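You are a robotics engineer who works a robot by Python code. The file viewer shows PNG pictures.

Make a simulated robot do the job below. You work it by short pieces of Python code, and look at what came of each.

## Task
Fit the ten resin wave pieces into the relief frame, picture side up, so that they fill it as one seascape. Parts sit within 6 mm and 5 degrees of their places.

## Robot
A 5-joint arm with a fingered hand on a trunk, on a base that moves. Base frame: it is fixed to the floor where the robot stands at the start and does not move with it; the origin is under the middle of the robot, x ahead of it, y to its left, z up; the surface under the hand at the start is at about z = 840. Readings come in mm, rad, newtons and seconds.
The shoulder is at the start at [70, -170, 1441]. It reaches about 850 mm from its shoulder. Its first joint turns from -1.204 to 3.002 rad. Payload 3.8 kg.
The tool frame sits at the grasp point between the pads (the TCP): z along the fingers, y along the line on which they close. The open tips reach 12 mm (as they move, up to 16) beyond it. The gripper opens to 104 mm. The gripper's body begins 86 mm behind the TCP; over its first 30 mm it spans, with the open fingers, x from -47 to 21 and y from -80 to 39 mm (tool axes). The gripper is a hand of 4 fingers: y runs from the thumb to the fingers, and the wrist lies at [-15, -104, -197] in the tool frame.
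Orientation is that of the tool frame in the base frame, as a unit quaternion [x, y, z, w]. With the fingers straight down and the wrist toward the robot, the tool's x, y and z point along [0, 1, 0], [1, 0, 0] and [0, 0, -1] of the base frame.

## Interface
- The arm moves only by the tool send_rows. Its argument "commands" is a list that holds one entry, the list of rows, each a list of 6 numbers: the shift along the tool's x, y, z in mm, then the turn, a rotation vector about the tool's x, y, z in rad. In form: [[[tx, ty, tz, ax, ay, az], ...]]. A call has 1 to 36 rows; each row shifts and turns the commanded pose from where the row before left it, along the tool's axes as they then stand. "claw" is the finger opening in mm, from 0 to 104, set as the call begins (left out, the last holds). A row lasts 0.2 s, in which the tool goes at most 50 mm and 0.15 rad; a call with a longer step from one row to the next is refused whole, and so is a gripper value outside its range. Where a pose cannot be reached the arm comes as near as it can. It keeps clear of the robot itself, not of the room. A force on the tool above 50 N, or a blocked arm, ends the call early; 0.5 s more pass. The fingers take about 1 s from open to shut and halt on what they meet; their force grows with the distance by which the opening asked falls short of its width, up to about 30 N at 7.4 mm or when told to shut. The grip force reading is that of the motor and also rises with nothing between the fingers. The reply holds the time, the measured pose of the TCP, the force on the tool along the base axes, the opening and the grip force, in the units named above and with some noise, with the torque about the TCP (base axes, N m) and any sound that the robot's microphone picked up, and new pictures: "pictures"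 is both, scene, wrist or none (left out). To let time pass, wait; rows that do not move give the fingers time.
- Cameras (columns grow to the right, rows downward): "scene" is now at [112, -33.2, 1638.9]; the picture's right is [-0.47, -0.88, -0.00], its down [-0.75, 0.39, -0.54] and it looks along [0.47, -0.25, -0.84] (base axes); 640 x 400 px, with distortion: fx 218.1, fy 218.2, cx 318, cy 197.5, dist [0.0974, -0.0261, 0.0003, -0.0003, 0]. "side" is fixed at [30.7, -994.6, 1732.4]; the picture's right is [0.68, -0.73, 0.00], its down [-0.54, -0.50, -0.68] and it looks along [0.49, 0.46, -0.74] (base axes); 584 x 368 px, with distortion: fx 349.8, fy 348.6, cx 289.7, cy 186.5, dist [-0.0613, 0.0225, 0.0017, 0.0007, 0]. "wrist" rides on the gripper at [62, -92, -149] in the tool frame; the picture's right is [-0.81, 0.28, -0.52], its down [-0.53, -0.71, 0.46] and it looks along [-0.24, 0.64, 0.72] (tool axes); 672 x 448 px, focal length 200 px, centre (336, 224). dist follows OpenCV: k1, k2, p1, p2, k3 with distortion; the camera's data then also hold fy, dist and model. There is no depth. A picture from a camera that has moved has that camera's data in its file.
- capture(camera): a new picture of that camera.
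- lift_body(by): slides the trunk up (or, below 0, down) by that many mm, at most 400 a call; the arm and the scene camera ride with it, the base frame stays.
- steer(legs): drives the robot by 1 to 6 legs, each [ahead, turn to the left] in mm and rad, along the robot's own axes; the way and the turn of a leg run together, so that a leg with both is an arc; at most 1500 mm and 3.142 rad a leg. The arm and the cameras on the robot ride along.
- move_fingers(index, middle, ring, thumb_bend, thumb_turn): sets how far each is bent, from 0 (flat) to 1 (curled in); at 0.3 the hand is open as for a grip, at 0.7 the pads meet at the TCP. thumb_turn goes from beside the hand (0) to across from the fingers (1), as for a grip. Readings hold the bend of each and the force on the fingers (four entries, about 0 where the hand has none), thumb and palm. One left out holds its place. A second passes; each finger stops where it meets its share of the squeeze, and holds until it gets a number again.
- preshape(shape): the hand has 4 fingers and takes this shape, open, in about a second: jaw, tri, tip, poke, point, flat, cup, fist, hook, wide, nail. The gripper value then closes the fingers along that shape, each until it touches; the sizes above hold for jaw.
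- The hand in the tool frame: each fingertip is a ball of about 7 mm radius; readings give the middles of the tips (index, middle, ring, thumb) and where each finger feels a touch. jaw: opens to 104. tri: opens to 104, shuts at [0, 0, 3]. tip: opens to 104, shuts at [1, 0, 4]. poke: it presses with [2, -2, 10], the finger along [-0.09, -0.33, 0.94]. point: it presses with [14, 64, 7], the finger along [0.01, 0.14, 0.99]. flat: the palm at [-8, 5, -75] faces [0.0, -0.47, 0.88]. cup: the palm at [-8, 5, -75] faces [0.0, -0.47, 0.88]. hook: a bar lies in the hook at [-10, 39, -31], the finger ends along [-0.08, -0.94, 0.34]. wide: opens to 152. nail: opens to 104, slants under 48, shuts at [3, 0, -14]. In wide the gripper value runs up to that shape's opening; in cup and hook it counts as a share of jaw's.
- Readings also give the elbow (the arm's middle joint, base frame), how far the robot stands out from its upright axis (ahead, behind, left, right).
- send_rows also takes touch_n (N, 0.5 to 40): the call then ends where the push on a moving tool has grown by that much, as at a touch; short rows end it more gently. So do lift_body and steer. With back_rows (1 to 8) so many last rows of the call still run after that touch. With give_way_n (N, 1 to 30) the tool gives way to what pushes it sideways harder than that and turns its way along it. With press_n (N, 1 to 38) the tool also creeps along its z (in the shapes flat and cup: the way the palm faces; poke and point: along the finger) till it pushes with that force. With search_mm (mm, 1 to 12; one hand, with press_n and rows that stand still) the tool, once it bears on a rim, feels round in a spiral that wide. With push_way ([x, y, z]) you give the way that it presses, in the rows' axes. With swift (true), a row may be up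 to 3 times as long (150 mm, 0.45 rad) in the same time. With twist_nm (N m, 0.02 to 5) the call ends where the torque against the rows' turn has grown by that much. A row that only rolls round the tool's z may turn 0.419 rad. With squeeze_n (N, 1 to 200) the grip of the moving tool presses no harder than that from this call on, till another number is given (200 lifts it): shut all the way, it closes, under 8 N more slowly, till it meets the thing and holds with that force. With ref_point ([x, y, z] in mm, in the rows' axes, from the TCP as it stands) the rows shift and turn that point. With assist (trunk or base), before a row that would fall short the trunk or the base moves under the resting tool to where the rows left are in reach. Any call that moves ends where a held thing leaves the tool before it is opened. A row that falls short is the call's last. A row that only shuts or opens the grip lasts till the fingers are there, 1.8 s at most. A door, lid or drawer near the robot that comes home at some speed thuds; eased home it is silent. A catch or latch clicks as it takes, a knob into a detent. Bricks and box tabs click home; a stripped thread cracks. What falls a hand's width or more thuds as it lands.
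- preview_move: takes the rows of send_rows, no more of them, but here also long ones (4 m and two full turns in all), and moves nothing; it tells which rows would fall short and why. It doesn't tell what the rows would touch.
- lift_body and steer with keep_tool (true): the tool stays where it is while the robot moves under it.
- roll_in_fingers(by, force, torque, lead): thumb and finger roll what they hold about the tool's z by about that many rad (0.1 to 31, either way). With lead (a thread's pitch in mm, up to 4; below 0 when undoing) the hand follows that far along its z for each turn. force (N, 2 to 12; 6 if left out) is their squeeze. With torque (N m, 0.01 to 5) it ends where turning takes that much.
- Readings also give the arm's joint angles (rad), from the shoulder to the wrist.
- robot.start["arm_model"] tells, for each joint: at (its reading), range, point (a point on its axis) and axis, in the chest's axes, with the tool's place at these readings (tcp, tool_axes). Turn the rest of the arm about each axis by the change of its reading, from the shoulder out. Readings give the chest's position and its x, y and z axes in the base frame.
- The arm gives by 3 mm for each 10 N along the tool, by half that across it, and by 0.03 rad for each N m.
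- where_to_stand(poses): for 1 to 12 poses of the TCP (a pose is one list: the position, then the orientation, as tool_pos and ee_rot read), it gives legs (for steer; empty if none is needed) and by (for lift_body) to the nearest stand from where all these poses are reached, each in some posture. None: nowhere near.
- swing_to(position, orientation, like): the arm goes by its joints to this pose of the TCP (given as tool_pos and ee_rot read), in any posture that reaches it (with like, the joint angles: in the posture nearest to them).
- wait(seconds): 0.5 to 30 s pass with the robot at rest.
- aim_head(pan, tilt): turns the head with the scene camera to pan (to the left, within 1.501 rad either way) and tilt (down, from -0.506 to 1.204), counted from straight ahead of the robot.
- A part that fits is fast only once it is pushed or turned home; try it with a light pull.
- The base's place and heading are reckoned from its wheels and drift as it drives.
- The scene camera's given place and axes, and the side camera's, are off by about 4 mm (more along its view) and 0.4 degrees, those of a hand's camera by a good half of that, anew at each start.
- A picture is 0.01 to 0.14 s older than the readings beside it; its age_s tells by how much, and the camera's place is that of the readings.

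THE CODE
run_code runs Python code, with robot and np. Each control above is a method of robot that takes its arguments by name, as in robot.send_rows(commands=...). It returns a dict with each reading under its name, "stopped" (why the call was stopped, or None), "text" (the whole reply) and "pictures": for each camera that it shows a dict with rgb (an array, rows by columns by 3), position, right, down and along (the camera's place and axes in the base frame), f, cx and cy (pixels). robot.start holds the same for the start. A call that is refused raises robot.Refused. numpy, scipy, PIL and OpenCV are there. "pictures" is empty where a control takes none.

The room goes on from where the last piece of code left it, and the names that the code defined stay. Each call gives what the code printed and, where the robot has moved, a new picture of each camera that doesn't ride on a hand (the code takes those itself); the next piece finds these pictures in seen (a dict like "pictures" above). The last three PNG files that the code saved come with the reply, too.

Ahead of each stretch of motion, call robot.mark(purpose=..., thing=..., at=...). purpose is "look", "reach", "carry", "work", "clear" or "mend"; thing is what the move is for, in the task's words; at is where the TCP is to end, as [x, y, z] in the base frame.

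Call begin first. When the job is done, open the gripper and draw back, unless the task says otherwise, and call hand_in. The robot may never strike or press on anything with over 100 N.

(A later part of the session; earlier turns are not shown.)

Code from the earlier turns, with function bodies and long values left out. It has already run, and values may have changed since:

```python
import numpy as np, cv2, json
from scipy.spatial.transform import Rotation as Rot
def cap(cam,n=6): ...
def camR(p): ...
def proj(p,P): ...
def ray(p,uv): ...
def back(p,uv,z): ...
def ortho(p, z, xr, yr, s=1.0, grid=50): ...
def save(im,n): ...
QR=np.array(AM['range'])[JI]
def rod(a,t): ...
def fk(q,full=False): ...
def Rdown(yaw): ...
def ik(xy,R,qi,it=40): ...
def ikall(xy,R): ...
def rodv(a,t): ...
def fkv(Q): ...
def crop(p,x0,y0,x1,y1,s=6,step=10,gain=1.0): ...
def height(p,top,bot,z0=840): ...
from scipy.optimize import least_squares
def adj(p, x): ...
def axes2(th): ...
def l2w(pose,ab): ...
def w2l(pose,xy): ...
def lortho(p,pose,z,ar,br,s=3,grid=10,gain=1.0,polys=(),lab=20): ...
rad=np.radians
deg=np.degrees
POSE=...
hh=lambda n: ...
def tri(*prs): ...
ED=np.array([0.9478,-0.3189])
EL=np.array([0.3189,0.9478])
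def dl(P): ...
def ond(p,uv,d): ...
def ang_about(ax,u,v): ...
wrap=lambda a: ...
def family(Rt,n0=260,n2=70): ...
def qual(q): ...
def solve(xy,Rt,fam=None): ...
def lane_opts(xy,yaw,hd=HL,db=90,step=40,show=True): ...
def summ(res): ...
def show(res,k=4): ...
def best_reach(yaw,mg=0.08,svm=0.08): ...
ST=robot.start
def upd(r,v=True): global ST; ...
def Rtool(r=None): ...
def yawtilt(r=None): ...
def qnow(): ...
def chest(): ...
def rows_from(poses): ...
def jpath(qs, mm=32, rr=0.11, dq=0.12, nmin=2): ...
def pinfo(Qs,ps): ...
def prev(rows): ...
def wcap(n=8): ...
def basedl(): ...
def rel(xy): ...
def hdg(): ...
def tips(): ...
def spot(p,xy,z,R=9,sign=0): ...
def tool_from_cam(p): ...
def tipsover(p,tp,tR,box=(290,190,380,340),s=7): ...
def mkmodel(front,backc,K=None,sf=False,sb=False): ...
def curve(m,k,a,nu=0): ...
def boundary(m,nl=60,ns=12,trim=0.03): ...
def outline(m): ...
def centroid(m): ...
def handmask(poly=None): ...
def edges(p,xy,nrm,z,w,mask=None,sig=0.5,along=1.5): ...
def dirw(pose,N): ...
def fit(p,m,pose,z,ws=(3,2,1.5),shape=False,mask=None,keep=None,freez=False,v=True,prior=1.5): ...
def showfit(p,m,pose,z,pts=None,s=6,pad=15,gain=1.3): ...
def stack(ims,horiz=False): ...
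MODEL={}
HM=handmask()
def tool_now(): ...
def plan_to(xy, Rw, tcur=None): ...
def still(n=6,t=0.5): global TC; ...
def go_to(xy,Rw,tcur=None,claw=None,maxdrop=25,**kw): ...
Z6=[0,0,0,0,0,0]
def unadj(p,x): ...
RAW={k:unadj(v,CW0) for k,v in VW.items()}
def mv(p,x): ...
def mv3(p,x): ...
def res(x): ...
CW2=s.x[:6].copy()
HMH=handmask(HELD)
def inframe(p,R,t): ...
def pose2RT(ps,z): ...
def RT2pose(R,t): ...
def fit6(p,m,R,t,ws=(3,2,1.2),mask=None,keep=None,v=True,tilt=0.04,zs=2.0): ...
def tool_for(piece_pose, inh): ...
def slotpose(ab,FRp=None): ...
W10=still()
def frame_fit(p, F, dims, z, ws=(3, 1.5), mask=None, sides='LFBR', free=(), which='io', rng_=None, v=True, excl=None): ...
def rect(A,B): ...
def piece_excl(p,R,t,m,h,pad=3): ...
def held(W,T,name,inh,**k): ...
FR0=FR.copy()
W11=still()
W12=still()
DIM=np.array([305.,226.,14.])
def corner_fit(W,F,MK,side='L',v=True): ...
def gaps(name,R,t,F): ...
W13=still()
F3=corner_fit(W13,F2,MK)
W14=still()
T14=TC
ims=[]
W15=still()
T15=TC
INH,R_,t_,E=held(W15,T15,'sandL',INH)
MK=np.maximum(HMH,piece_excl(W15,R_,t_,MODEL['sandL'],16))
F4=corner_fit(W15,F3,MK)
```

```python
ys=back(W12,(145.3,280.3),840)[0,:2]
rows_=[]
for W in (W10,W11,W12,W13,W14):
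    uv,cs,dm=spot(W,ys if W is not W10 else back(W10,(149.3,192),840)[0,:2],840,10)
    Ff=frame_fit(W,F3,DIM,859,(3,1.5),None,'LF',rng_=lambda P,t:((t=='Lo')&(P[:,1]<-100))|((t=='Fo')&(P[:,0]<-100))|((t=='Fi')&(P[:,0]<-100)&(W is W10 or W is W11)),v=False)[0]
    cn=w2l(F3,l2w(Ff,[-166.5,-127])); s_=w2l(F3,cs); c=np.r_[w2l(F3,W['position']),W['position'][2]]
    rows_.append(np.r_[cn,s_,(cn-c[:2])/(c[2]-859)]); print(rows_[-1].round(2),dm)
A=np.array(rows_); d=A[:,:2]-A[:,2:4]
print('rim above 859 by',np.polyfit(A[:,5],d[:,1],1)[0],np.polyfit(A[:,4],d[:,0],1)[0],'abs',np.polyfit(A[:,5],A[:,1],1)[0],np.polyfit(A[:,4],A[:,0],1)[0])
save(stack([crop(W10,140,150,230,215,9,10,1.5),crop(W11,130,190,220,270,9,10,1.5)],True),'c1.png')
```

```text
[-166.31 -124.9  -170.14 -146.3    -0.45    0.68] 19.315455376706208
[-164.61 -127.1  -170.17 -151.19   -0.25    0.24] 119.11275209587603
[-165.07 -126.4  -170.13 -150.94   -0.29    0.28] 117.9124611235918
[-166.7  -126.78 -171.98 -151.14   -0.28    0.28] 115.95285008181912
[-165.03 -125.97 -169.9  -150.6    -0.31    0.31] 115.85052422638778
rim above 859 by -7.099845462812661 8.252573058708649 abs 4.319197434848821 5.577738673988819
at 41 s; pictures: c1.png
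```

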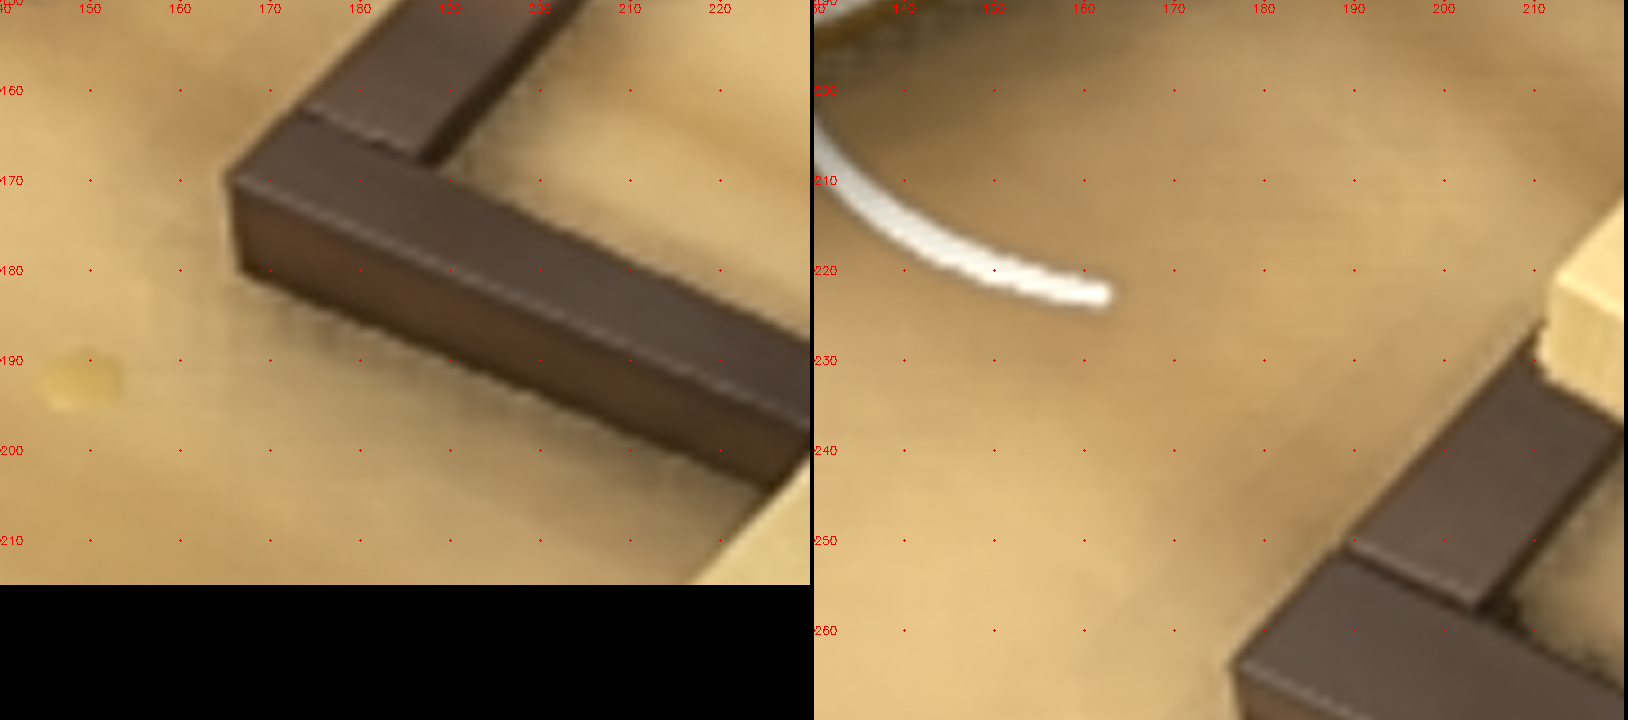

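```python
W0n=adj(RAW[0],CW2)
ims=[lortho(W,F,840,(-225,-135),(-170,-70),5.5,gain=1.5) for W,F in ((W0n,np.r_[FR0[:2]+[1.5,0],FR0[2]+rad(.5)]),(W10,F3),(W12,F3))]
save(stack(ims,True),'c1.png')
print(w2l(FR0,W0n['position']),W0n['position'][2])
save(stack([crop(W15,190,210,240,260,14,10,2.2),tipsover(W15,T15[0],T15[1],(295,205,365,325),7)],True),'c2.png')
```

```text
[-225.068 -335.838] 1126.9816993113811
at 41 s; pictures: c1.png, c2.png
```

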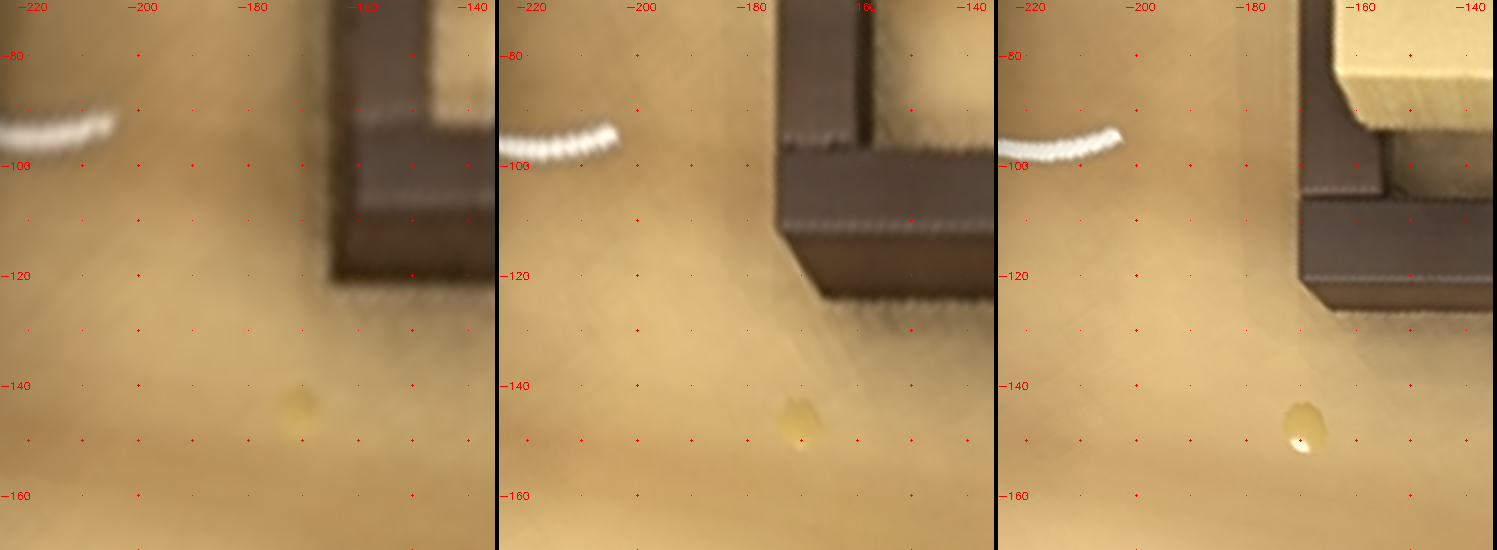

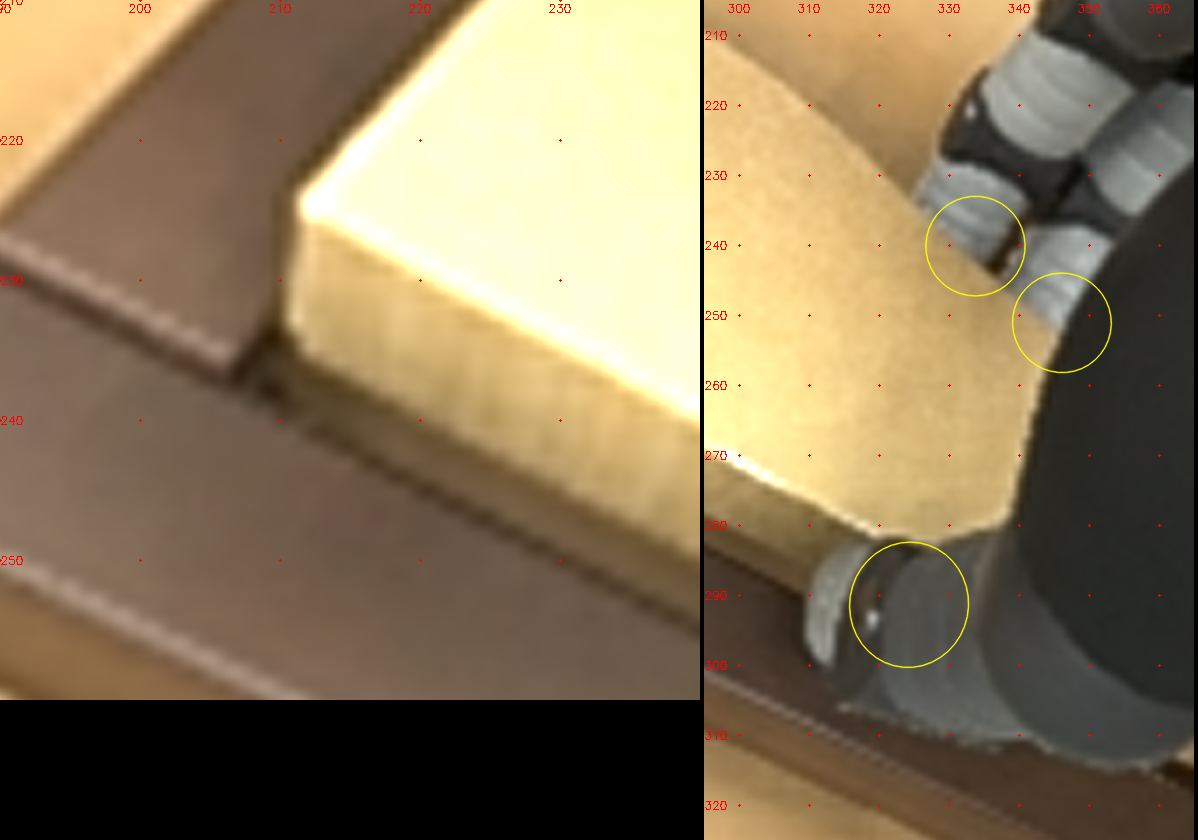

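```python
def fine(dxy,dyaw=0.,dz=0.,sz=1.5,st=rad(0.5),level=None):
    # small move: x, y and yaw exact; the arm's one missing freedom is shared between height and tilt
    q=qnow(); p0,R0=fk(q); c,C=chest(); pg=p0+C.T@np.r_[dxy[0],dxy[1],dz]
    Rg=Rot.from_rotvec([0,0,dyaw]).as_matrix()@R0
    if level is not None: Rg=Rot.from_rotvec(C.T@np.r_[level[0],level[1],0]).as_matrix()@Rg
    def rs(x):
        p,R=fk(x); e=Rot.from_matrix(R@Rg.T).as_rotvec(); return np.r_[(p-pg)/[0.01,0.01,sz],e/[st,st,1e-4]]
    s=least_squares(rs,q,bounds=(np.minimum(QR[:,0]+0.02,q-1e-6),np.maximum(QR[:,1]-0.02,q+1e-6))); p,R=fk(s.x)
    print('fine dz',round(p[2]-p0[2],1),'tilt',deg(Rot.from_matrix(R@Rg.T).as_rotvec()[:2]).round(2),'xy err',(p-pg)[:2].round(2))
    return s.x
def run_q(q,nmin=2,**kw):
    Qs,ps,rows=jpath([qnow()]+(q if isinstance(q,list) else [q]),nmin=nmin)
    r=robot.preview_move(commands=[rows]); assert 'every row' in r['text'],r['text']
    return upd(robot.send_rows(commands=[rows],**kw))
ea,eb=axes2(F3[2])
q=fine(0.5*ea-2.5*eb,-rad(0.15),0.3,sz=0.5)
run_q(q,touch_n=5); tips()
W16=still(); T16=TC; print(TC[0],ST['ft_force'],ST['wrist_torque'])
INH,R_,t_,E=held(W16,T16,'sandL',INH); MK=np.maximum(HMH,piece_excl(W16,R_,t_,MODEL['sandL'],16))
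ZR=864.; F4=corner_fit(W16,np.r_[l2w(F3,[1.2,-1.5]),F3[2]],MK); gaps('sandL',R_,t_,F4)
save(stack([crop(W16,165,200,265,275,8,10,1.8),crop(W16,345,290,450,365,8,10,2.2)],True),'c1.png')
```

```text
fine dz 0.3 tilt [ 0.01 -0.01] xy err [-0. -0.]
t 41.6 stop None tcp [479.2, -644.3, 875.4] yaw/tilt [-10.39, -0.09, -0.07] F [-0.2, -0.8, -1.2] w 35.5 12.1 base [-228.3, -918.8, 1.238] chestz 1349.3
tips [[7.0, 27.0, 4.4], [-9.1, 23.4, 4.1], [-25.1, -4.7, -65.1], [-0.2, -24.2, 3.1]] bend [0.55, 0.58, 1.0, 0.57, 1.0] ff [3.8, 6.7, 0.1, 0.1, 10.5, 0.1]
[ 478.959 -643.87   875.162] [-0.4, -1.0, -0.5] [0.02, 0.04, -0.03]
fit6 [ 480.7 -639.2  877.4] th -9.9 tilt a,b [ 0.52 -0.63] n 82 med 0.06
frame [ 558.7 -711.8] -9.23 [305. 226.  14.] {np.str_('Fi'): (6, 0.85), np.str_('Fo'): (36, -0.05), np.str_('Lo'): (35, -0.03)}
   left top [-0.6 -0.2] bottom [-0.5 -0. ]
   right top [117.8 117.2] bottom [117.7 117.1]
   front top [2.9 0.7] bottom [2.7 0.5]
   z top [876.8 878.5] bottom [860.8 862.5]
at 42 s; pictures: scene, side, c1.png
```

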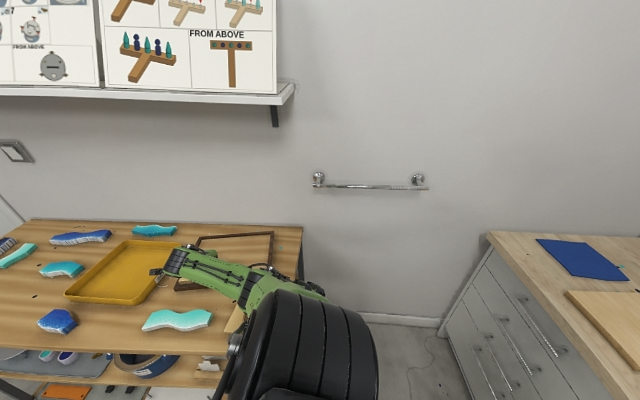

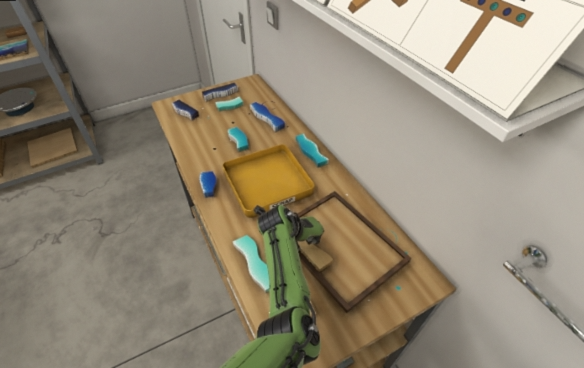

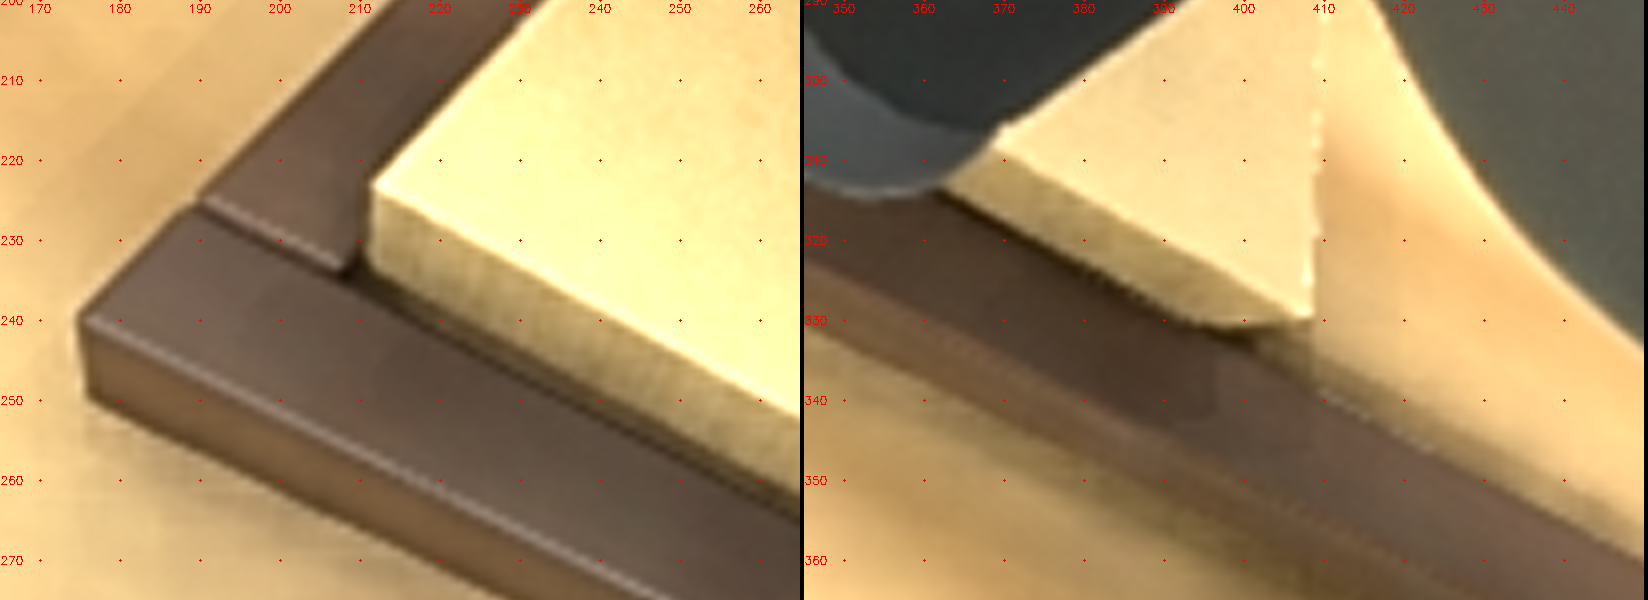

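```python
q=fine(2.0*ea+0.3*eb,rad(0.4),0.,sz=0.5)
run_q(q); tips()
W17=still(); T17=TC; print(TC[0],ST['ft_force'],ST['wrist_torque'])
INH,R_,t_,E=held(W17,T17,'sandL',INH); MK=np.maximum(HMH,piece_excl(W17,R_,t_,MODEL['sandL'],16))
F4=corner_fit(W17,F4,MK); gaps('sandL',R_,t_,F4)
save(stack([crop(W17,165,200,265,275,8,10,1.8),crop(W17,345,290,450,365,8,10,2.2)],True),'c1.png')
```

```text
fine dz -0.0 tilt [-0.32  0.14] xy err [0. 0.]
t 43.1 stop None tcp [478.4, -647.5, 874.8] yaw/tilt [-10.23, -0.4, 0.12] F [0.4, 0.2, -1.8] w 35.5 11.8 base [-228.3, -918.8, 1.238] chestz 1349.3
tips [[7.0, 27.0, 4.4], [-9.1, 23.4, 4.1], [-25.1, -4.7, -65.1], [1.7, -25.7, 2.6]] bend [0.55, 0.58, 1.0, 0.57, 1.0] ff [3.9, 6.6, 0.0, 0.0, 10.4, 0.0]
[ 479.15  -646.093  876.207] [0.0, 0.3, -2.3] [0.01, -0.03, -0.01]
fit6 [ 480.8 -641.2  878.5] th -10.12 tilt a,b [ 0.73 -0.42] n 83 med 0.04
frame [ 559.3 -712.2] -9.14 [305. 226.  14.] {np.str_('Fi'): (5, 0.91), np.str_('Fo'): (36, 0.0), np.str_('Lo'): (35, 0.01)}
   left top [0.8 1.5] bottom [1.  1.7]
   right top [116.4 115.6] bottom [116.2 115.4]
   front top [3.3 0.1] bottom [ 3.2 -0.1]
   z top [877.5 879.9] bottom [861.5 863.9]
at 44 s; pictures: scene, side, c1.png
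```

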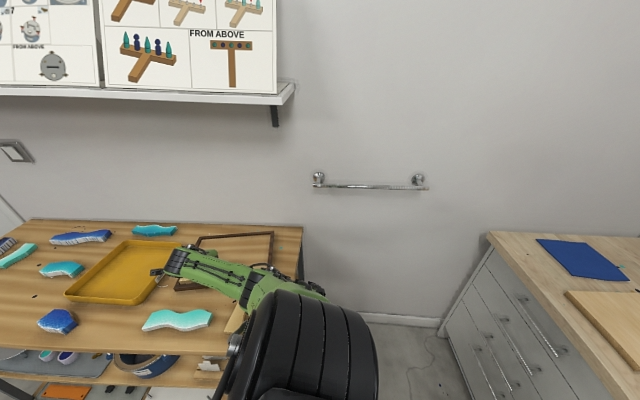

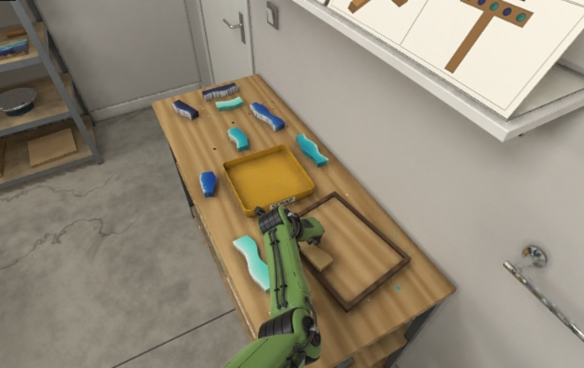

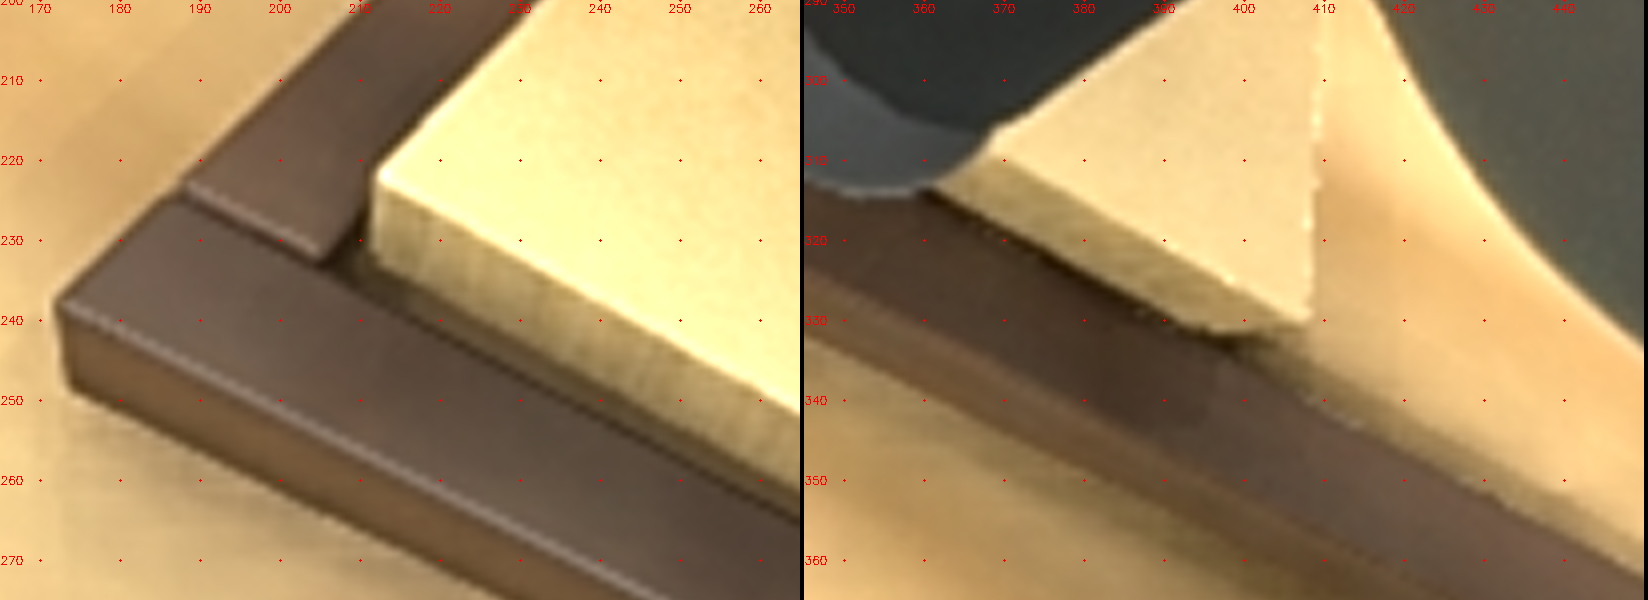

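```python
upd(robot.lift_body(by=-7,touch_n=3)); tips()
W18=still(); T18=TC; print(TC[0],ST['ft_force'],ST['wrist_torque'])
INH,R_,t_,E=held(W18,T18,'sandL',INH); MK=np.maximum(HMH,piece_excl(W18,R_,t_,MODEL['sandL'],16))
F4=corner_fit(W18,F4,MK); gaps('sandL',R_,t_,F4)
robot.mark(purpose='clear',thing='long sand wave piece',at=[479,-646,930])
upd(robot.send_rows(commands=[[Z6]],claw=52)); tips()
W19=still(); T19=TC; print(TC[0],ST['ft_force'],ST['wrist_torque'])
R2,t2,E=fit6(W19,MODEL['sandL'],R_,t_-[0,0,2],(4,3,2,1.2),HM,zs=5); gaps('sandL',R2,t2,F4)
save(stack([crop(W18,150,170,450,380,4,0,1.6),crop(W19,150,170,450,380,4,0,1.6)]),'c1.png')
```

```text
t 44.5 stop the force on the tool changed by as much as was asked; the commanded pose is now the measured one tcp [478.9, -645.0, 875.8] yaw/tilt [-10.14, -0.34, -0.13] F [-1.0, -0.2, -0.3] w 35.6 12.3 base [-228.3, -918.8, 1.238] chestz 1349.9
tips [[7.0, 27.0, 4.4], [-8.3, 24.0, 4.5], [-25.1, -4.7, -65.1], [0.3, -25.0, 3.6]] bend [0.55, 0.57, 1.0, 0.57, 1.0] ff [3.8, 7.0, 0.0, 0.0, 11.9, 0.0]
[ 477.678 -644.737  874.625] [0.3, 0.7, -1.8] [-0.01, 0.01, -0.02]
fit6 [ 480.1 -639.9  876.2] th -8.72 tilt a,b [ 0.28 -0.38] n 82 med 0.04
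frame [ 558.2 -712.7] -9.46 [305. 226.  14.] {np.str_('Fi'): (4, 0.72), np.str_('Fo'): (33, -0.01), np.str_('Lo'): (35, 0.01)}
   left top [ 0.1 -0.4] bottom [ 0.2 -0.3]
   right top [117.1 117.7] bottom [117.  117.6]
   front top [0.2 2.7] bottom [0.1 2.5]
   z top [875.9 876.8] bottom [859.9 860.8]
t 46.5 stop None tcp [477.9, -646.3, 874.3] yaw/tilt [-10.14, -0.25, -0.06] F [0.3, 0.3, 1.0] w 52.5 0.1 base [-228.3, -918.8, 1.238] chestz 1349.8
tips [[8.4, 33.2, 3.8], [-8.6, 33.9, 3.7], [-25.3, -6.5, -56.4], [0.1, -35.3, 2.8]] bend [0.5, 0.49, 0.95, 0.5, 1.0] ff [0.0, 0.0, 0.0, 0.0, 0.1, 0.1]
[ 477.983 -645.031  874.326] [-0.1, -0.2, 0.1] [-0.01, 0.01, 0.03]
fit6 [ 481.5 -639.1  871.1] th -8.5 tilt a,b [1.   0.51] n 83 med 0.06
   left top [-0.8 -1.5] bottom [-0.5 -1.2]
   right top [118.  118.9] bottom [117.7 118.6]
   front top [1.1 4.3] bottom [1.3 4.4]
   z top [869.3 872.5] bottom [853.3 856.5]
at 47 s; pictures: scene, side, c1.png
```

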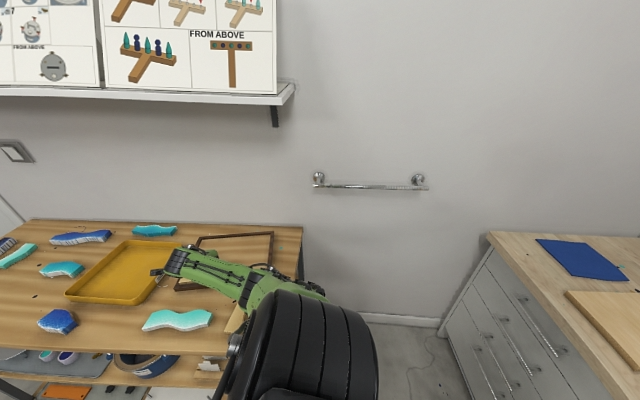

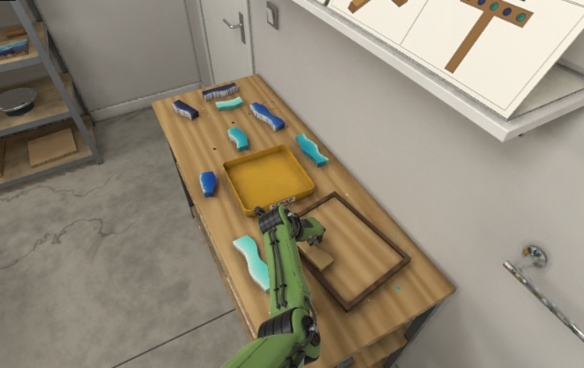

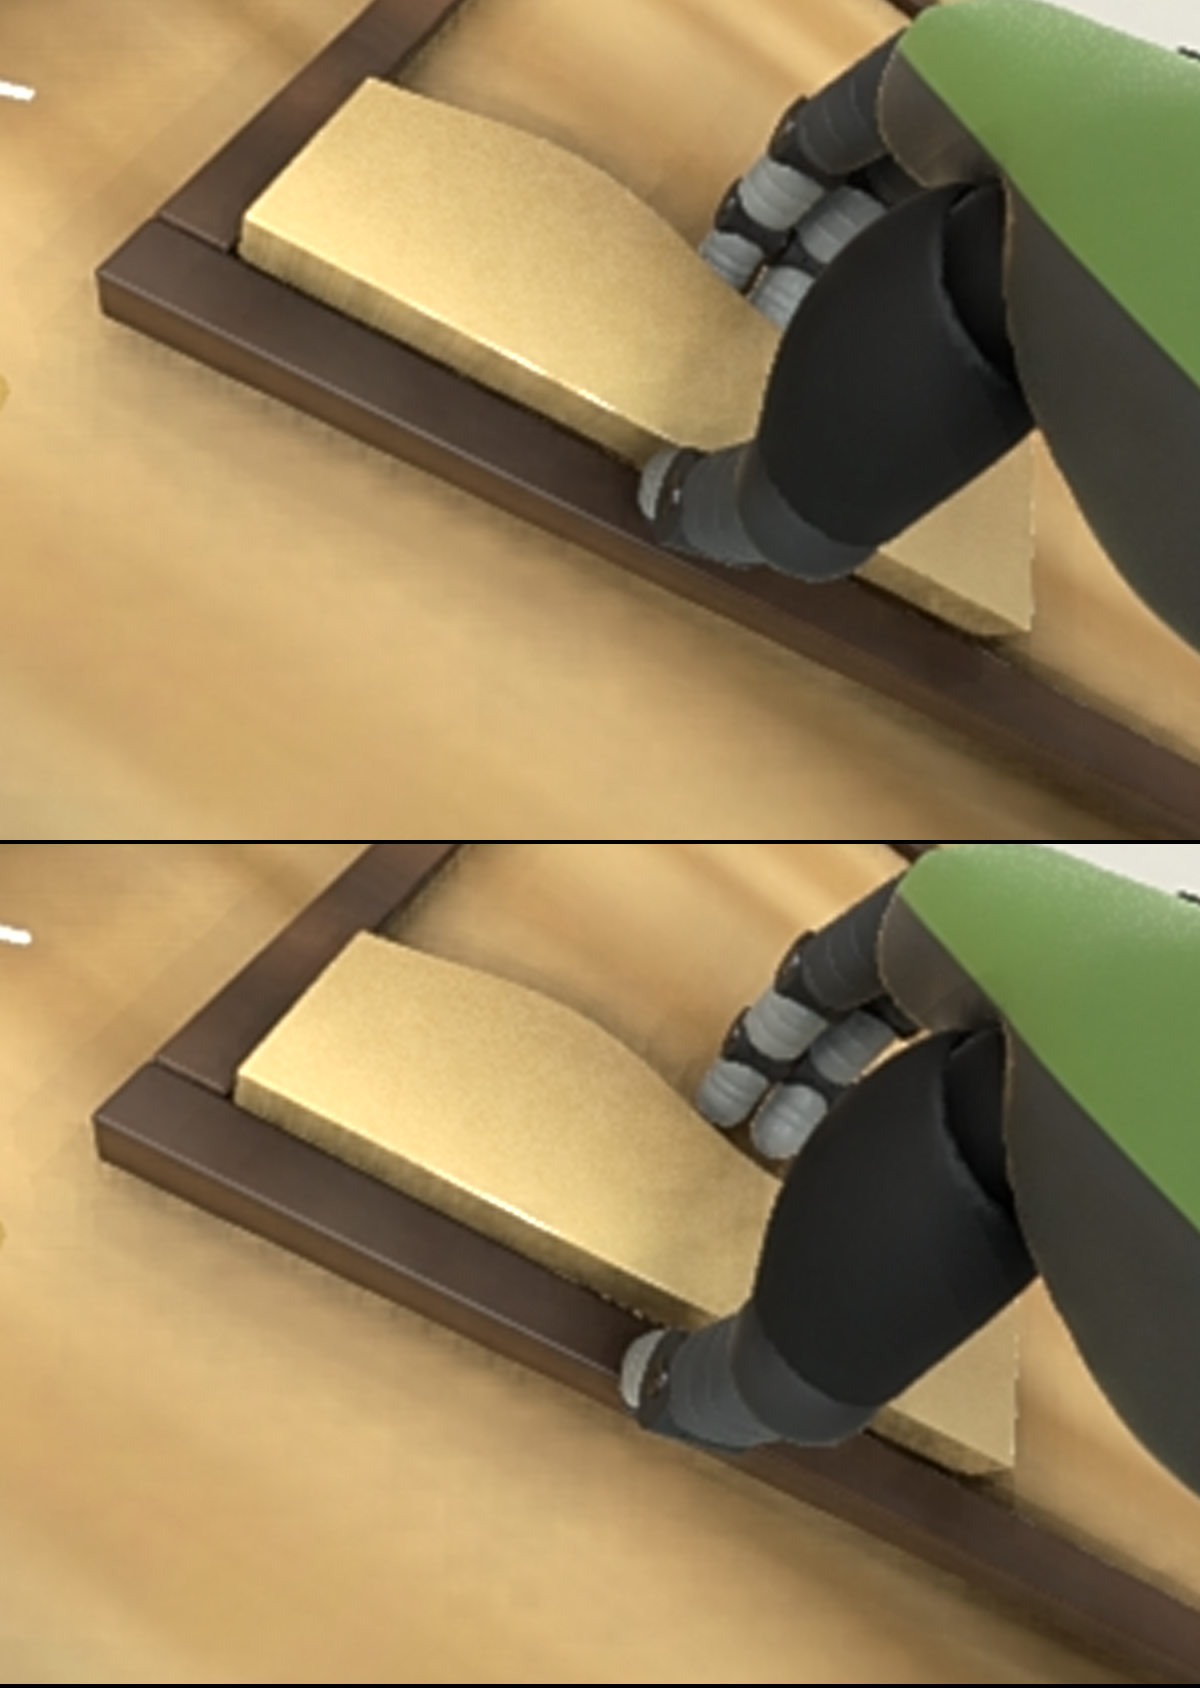

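```python
upd(robot.lift_body(by=75))
W20=still(); T20=TC
ZR=862.
F5=corner_fit(W20,F4,HM)
PL={}
PL['sandL'],_,z,E=fit(W20,MODEL['sandL'],RT2pose(R2,t2),871,(3,2,1.2),False,HM,freez=True)
gaps('sandL',*pose2RT(PL['sandL'],z),F5)
save(crop(W20,0,0,672,448,2,0,1.2),'c1.png')
def options(xy,yaw,hds,ls,db=None,zmin=-560,elmin=140):
    db=basedl()[0] if db is None else db; out=[]
    for hd in hds:
        Rt=Rdown(yaw-rad(hd)); fam=family(Rt,400,70); c,s=np.cos(rad(hd)),np.sin(rad(hd))
        for lb in ls:
            d=np.array(xy)-(db*ED+lb*EL); r=np.array([c*d[0]+s*d[1],-s*d[0]+c*d[1]])
            for q in solve(r,Rt,fam):
                k=qual(q)
                if k['el']>elmin and k['z']>zmin and k['mg']>0.05 and k['sv']>0.05: out.append((hd,int(lb),r.round(),q.round(2),{a:float(b) for a,b in k.items()}))
    return out
POSE['sandS']=np.array([298+10,-745-5,rad(-114)])
print(qnow(),basedl())
for o in options(POSE['sandS'][:2],POSE['sandS'][2],(31,41,51,61,71,81),np.arange(-1140,-500,30)): print(o)
```

```text
t 48.5 stop None tcp [478.6, -645.5, 948.6] yaw/tilt [-10.14, -0.32, 0.03] F [0.3, -0.4, 0.5] w 52.2 0.1 base [-228.3, -918.8, 1.238] chestz 1422.6
frame [ 560.  -712.2] -8.96 [305. 226.  14.] {np.str_('Fi'): (30, 0.15), np.str_('Fo'): (46, -0.08), np.str_('Lo'): (35, 0.01)}
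fit [ 482.3 -640. ] -8.14 z 870.2 n 89 med|r| 0.03 L [187.8]
   left top [-0.1 -0.7] bottom [-0.1 -0.7]
   right top [117.3 118. ] bottom [117.3 118. ]
   front top [1.1 3.8] bottom [1.1 3.8]
   z top [870.2 870.2] bottom [854.2 854.2]
[ 0.377  0.656  1.054 -1.267  1.215] [  76.62 -943.64   70.93]
(61, -990, array([ 453., -379.]), array([ 0.76,  0.31,  0.41, -1.81,  2.77]), {'z': -538.0, 'sv': 0.09, 'mg': 0.2, 'el': 325.0})
(71, -1080, array([ 471., -451.]), array([ 1.03,  0.46,  0.17, -1.86,  2.76]), {'z': -441.0, 'sv': 0.143, 'mg': 0.14, 'el': 311.0})
at 49 s; pictures: scene, side, c1.png
```

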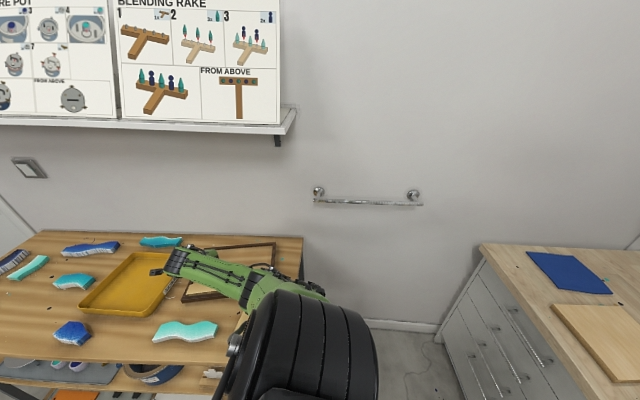

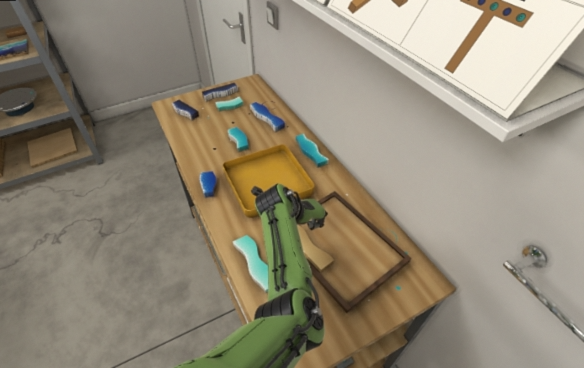

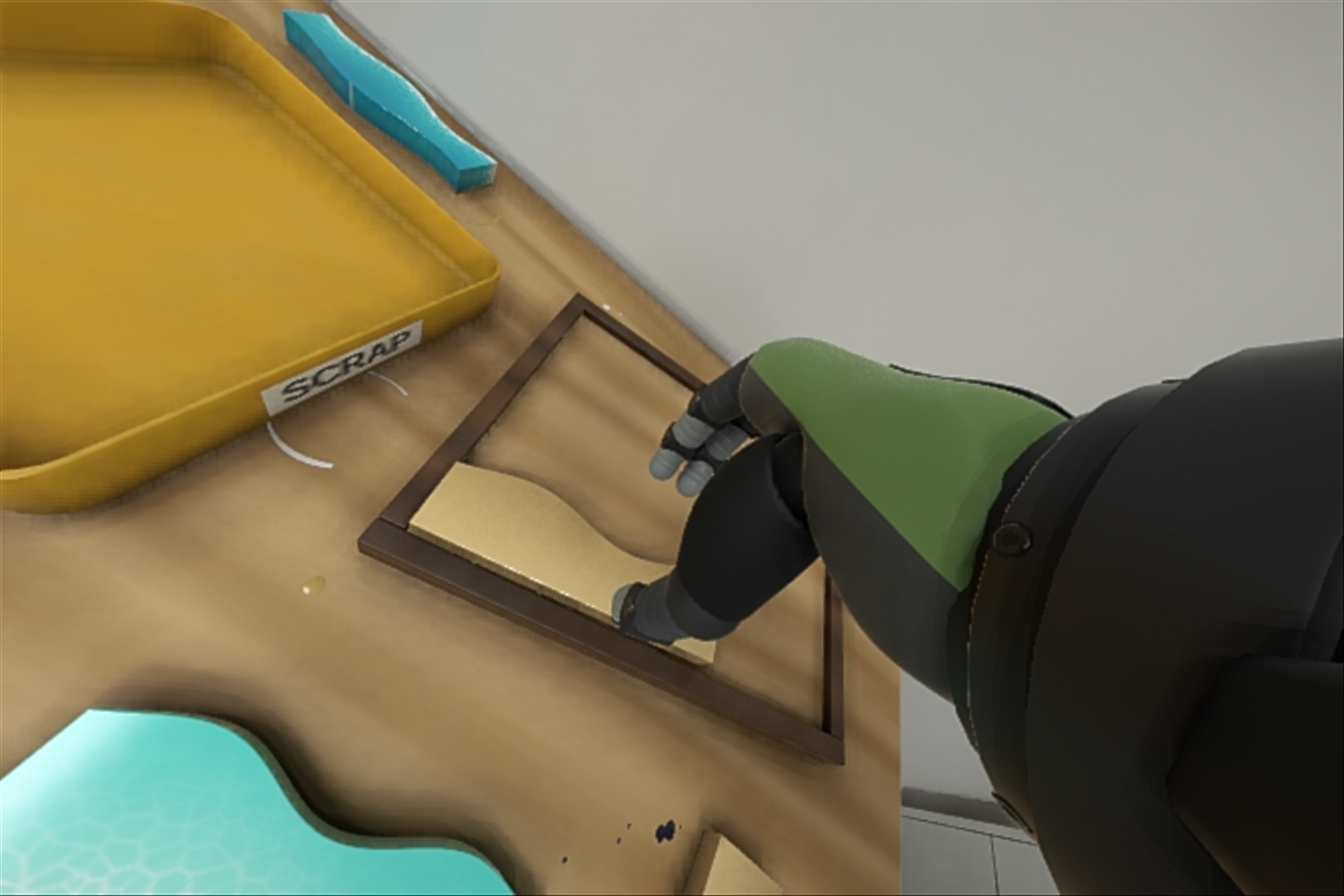

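```python
MODEL['sandS']=mkmodel([(-56,-25),(56,-25)],[(-56,25),(-35,18),(-8,13.3),(20,18),(40,24),(56,26)],K=6,sf=True)
p0=np.array([298+9,-745-4,rad(-114)])
save(showfit(W10,MODEL['sandS'],p0,856),'c1.png')
for hd in (56,61,66,71,76):
    o=options(POSE['sandS'][:2],POSE['sandS'][2],(hd,),np.arange(-1140,-900,8),zmin=-590)
    print(hd,[(x[1],int(x[4]['z']),round(x[4]['sv'],2),x[4]['mg']) for x in o])
```

```text
56 [(-932, -552, 0.07, 0.06), (-924, -570, 0.07, 0.12), (-916, -585, 0.07, 0.18)]
61 [(-1004, -510, 0.08, 0.09), (-996, -527, 0.09, 0.15), (-988, -542, 0.09, 0.21), (-980, -554, 0.1, 0.23), (-972, -565, 0.1, 0.24), (-964, -576, 0.1, 0.21), (-956, -585, 0.11, 0.17)]
66 []
71 [(-1084, -433, 0.13, 0.11), (-1076, -449, 0.15, 0.11)]
76 [(-1108, -401, 0.15, 0.1)]
at 49 s; pictures: c1.png
```

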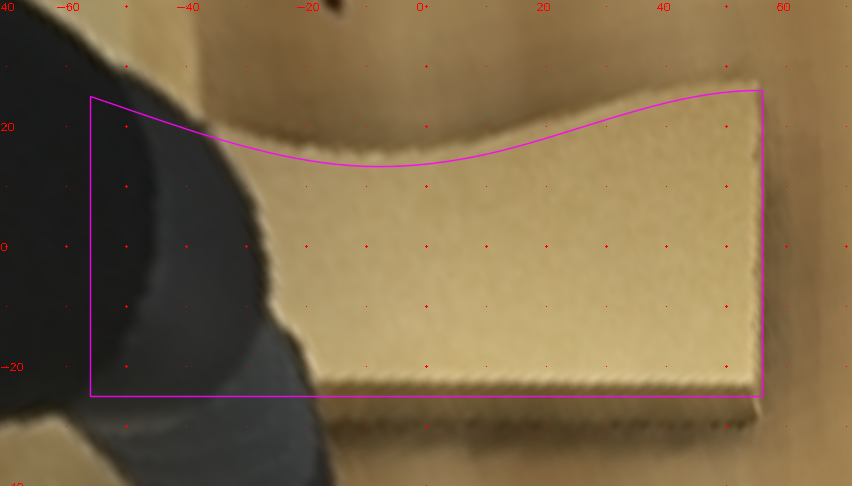

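```python
def base_after(legs):
    x,y,h=ST['robot x, y, heading']; h=hdg()
    for s,t in legs:
        ch=s*(np.sinc(t/2/np.pi)); x+=ch*np.cos(h+t/2); y+=ch*np.sin(h+t/2); h+=t
    return np.array([x,y,h])
def rel_at(b,xy):
    d=np.array(xy[:2])-b[:2]; c,s=np.cos(b[2]),np.sin(b[2]); return np.array([c*d[0]+s*d[1],-s*d[0]+c*d[1]])
def upright_path(qa,qb,n=9,wt=1.0):
    # waypoints near the straight joint path that keep the hand upright and the TCP near the straight line
    pa,Ra=fk(qa); pb,Rb=fk(qb); Qs=np.linspace(qa,qb,n); U=np.linspace(0,1,n)
    def rs(x):
        Q=np.vstack([qa,x.reshape(-1,5),qb]); p,R,_,_=fkv(Q)
        return np.r_[(wt*R[1:-1,:2,2]/0.05).ravel(),(np.diff(Q,2,axis=0)/0.03).ravel(),((p-(pa+U[:,None]*(pb-pa)))[1:-1]/[80,80,60]).ravel()]
    lo=np.tile(np.minimum(QR[:,0]+0.05,np.minimum(qa,qb)-1e-6),n-2); hi=np.tile(np.maximum(QR[:,1]-0.05,np.maximum(qa,qb)+1e-6),n-2)
    s=least_squares(rs,Qs[1:-1].ravel(),bounds=(lo,hi)); return list(np.vstack([qa,s.x.reshape(-1,5),qb]))
POSE['sandS']=np.r_[l2w(p0,[-0.5,2]),p0[2]-rad(0.3)]
legs=[[-42,-rad(9)]]; b=base_after(legs); g=l2w(POSE['sandS'],[0,-5.5])
r_=ik(rel_at(b,g),Rdown(POSE['sandS'][2]-b[2]),[0.76,0.31,0.41,-1.81,2.77]); qs=r_[0]; print(qs,qual(qs))
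Qs,ps,rows=jpath([qnow(),qs]); pinfo(Qs,ps)
Qs,ps,rows=jpath(upright_path(qnow(),qs)); pinfo(Qs,ps); prev(rows)
xy=l2w(F5,[95,-92]); r_=ik(rel_at(b,xy),Rdown(F5[2]-b[2]),qnow()); print(r_[0],qual(r_[0]))
Qs,ps,rows=jpath(upright_path(qs,r_[0])); pinfo(Qs,ps)
```

```text
[ 0.81   0.326  0.279 -1.727  2.766] {'z': -545, 'sv': np.float64(0.106), 'mg': np.float64(0.24), 'el': 345}
rows 20 z -473 -550 -473 -545 tilt 12.0 sv 0.123 ymin -579
rows 22 z -473 -548 -473 -545 tilt 2.5 sv 0.123 ymin -600
every row is in reach
[ 0.226  0.605  1.135 -1.123  1.171] {'z': -525, 'sv': np.float64(0.154), 'mg': np.float64(0.88), 'el': 260}
rows 24 z -545 -558 -525 -525 tilt 2.7 sv 0.123 ymin -582
at 49 s; pictures: scene, side
```

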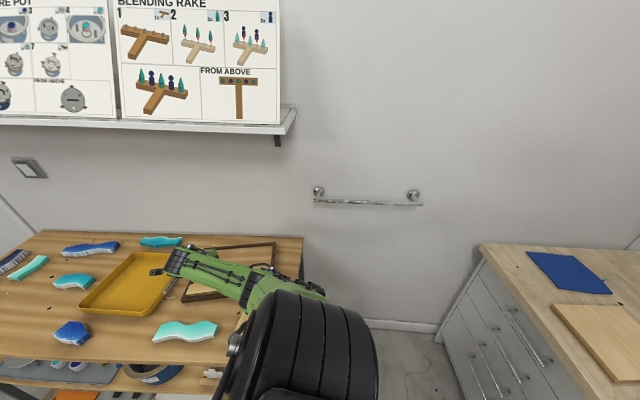

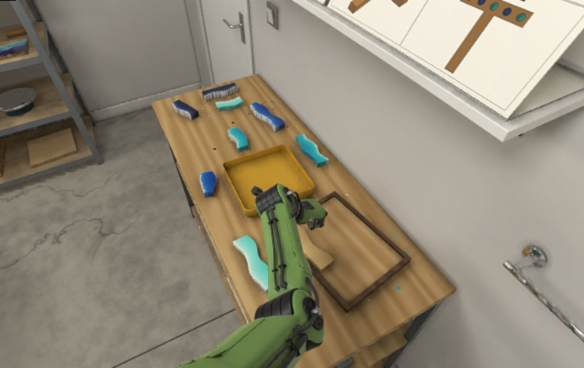

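```python
def goto_far(xy,yaw,seed,claw=None,floor=895,wt=1.0,mm=32,rr=0.11,Rw=None,**kw):
    Rt=Rdown(yaw-hdg()) if Rw is None else chest()[1].T@Rw
    b=np.array(ST['robot x, y, heading']); b[2]=hdg()
    r_=ik(rel_at(b,xy),Rt,seed,80); assert r_ is not None,'no posture'
    q=r_[0]; print(q,qual(q)); Qs,ps,rows=jpath(upright_path(qnow(),q,wt=wt),mm=mm,rr=rr); pinfo(Qs,ps)
    zlow=ST['tool_pos'][2]+min(p[2] for p,R in ps)-ps[0][0][2]; assert zlow>floor,('too low',zlow)
    r=robot.preview_move(commands=[rows]); assert 'every row' in r['text'],r['text']
    if claw is not None: kw['claw']=claw
    return upd(robot.send_rows(commands=[rows],**kw))
robot.mark(purpose='reach',thing='short sand wave piece',at=[float(g[0]),float(g[1]),856])
upd(robot.lift_body(by=38))
upd(robot.steer(legs=legs)); print(basedl())
goto_far(g,POSE['sandS'][2],qs,claw=62); print(qnow())
W21=still(); T21=TC
ps,m,z,E=fit(W21,MODEL['sandS'],POSE['sandS'],856,(5,3,2),False,HM)
ps,m,z,E=fit(W21,MODEL['sandS'],ps,856,(2,1.5),True,HM)
print('tcp in piece',w2l(ps,TC[0]),TC[0],deg(np.arctan2(TC[1][1,1],TC[1][0,1])-ps[2]),centroid(m))
save(showfit(W21,m,ps,z,E,s=8),'c1.png'); save(crop(W21,0,0,672,448,2,0,1.2),'c2.png')
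```

```text
t 50.1 stop None tcp [479.6, -645.5, 988.0] yaw/tilt [-10.14, -0.32, 0.03] F [-0.2, 0.4, -0.3] w 52.2 0.0 base [-228.3, -918.8, 1.238] chestz 1459.3
t 51.8 stop None tcp [495.7, -798.1, 988.2] yaw/tilt [-19.06, -0.32, 0.05] F [-0.2, 0.1, 0.2] w 52.2 0.0 base [-246.4, -959.1, 1.08] chestz 1460.6
[  72.32 -987.61   61.88]
[ 0.812  0.327  0.287 -1.738  2.765] {'z': -542, 'sv': np.float64(0.106), 'mg': np.float64(0.24), 'el': 342}
rows 22 z -471 -545 -471 -542 tilt 2.5 sv 0.125 ymin -600
t 56.7 stop None tcp [307.3, -748.0, 918.4] yaw/tilt [-114.13, 0.02, 0.11] F [-0.3, -0.8, -0.3] w 59.9 0.1 base [-246.4, -959.0, 1.08] chestz 1460.0
[ 0.801  0.326  0.307 -1.749  2.763]
fit [ 312.9 -757.2] -114.71 z 856.0 n 91 med|r| 0.09 L [112.]
fit [ 313.  -757.1] -114.68 z 856.0 n 93 med|r| 0.04 L [111.9]
tcp in piece [ 8.102 -9.272] [ 309.537 -745.27   918.726] 0.6968414093628672 [ 1.075 -2.804]
at 57 s; pictures: scene, side, c1.png, c2.png
```

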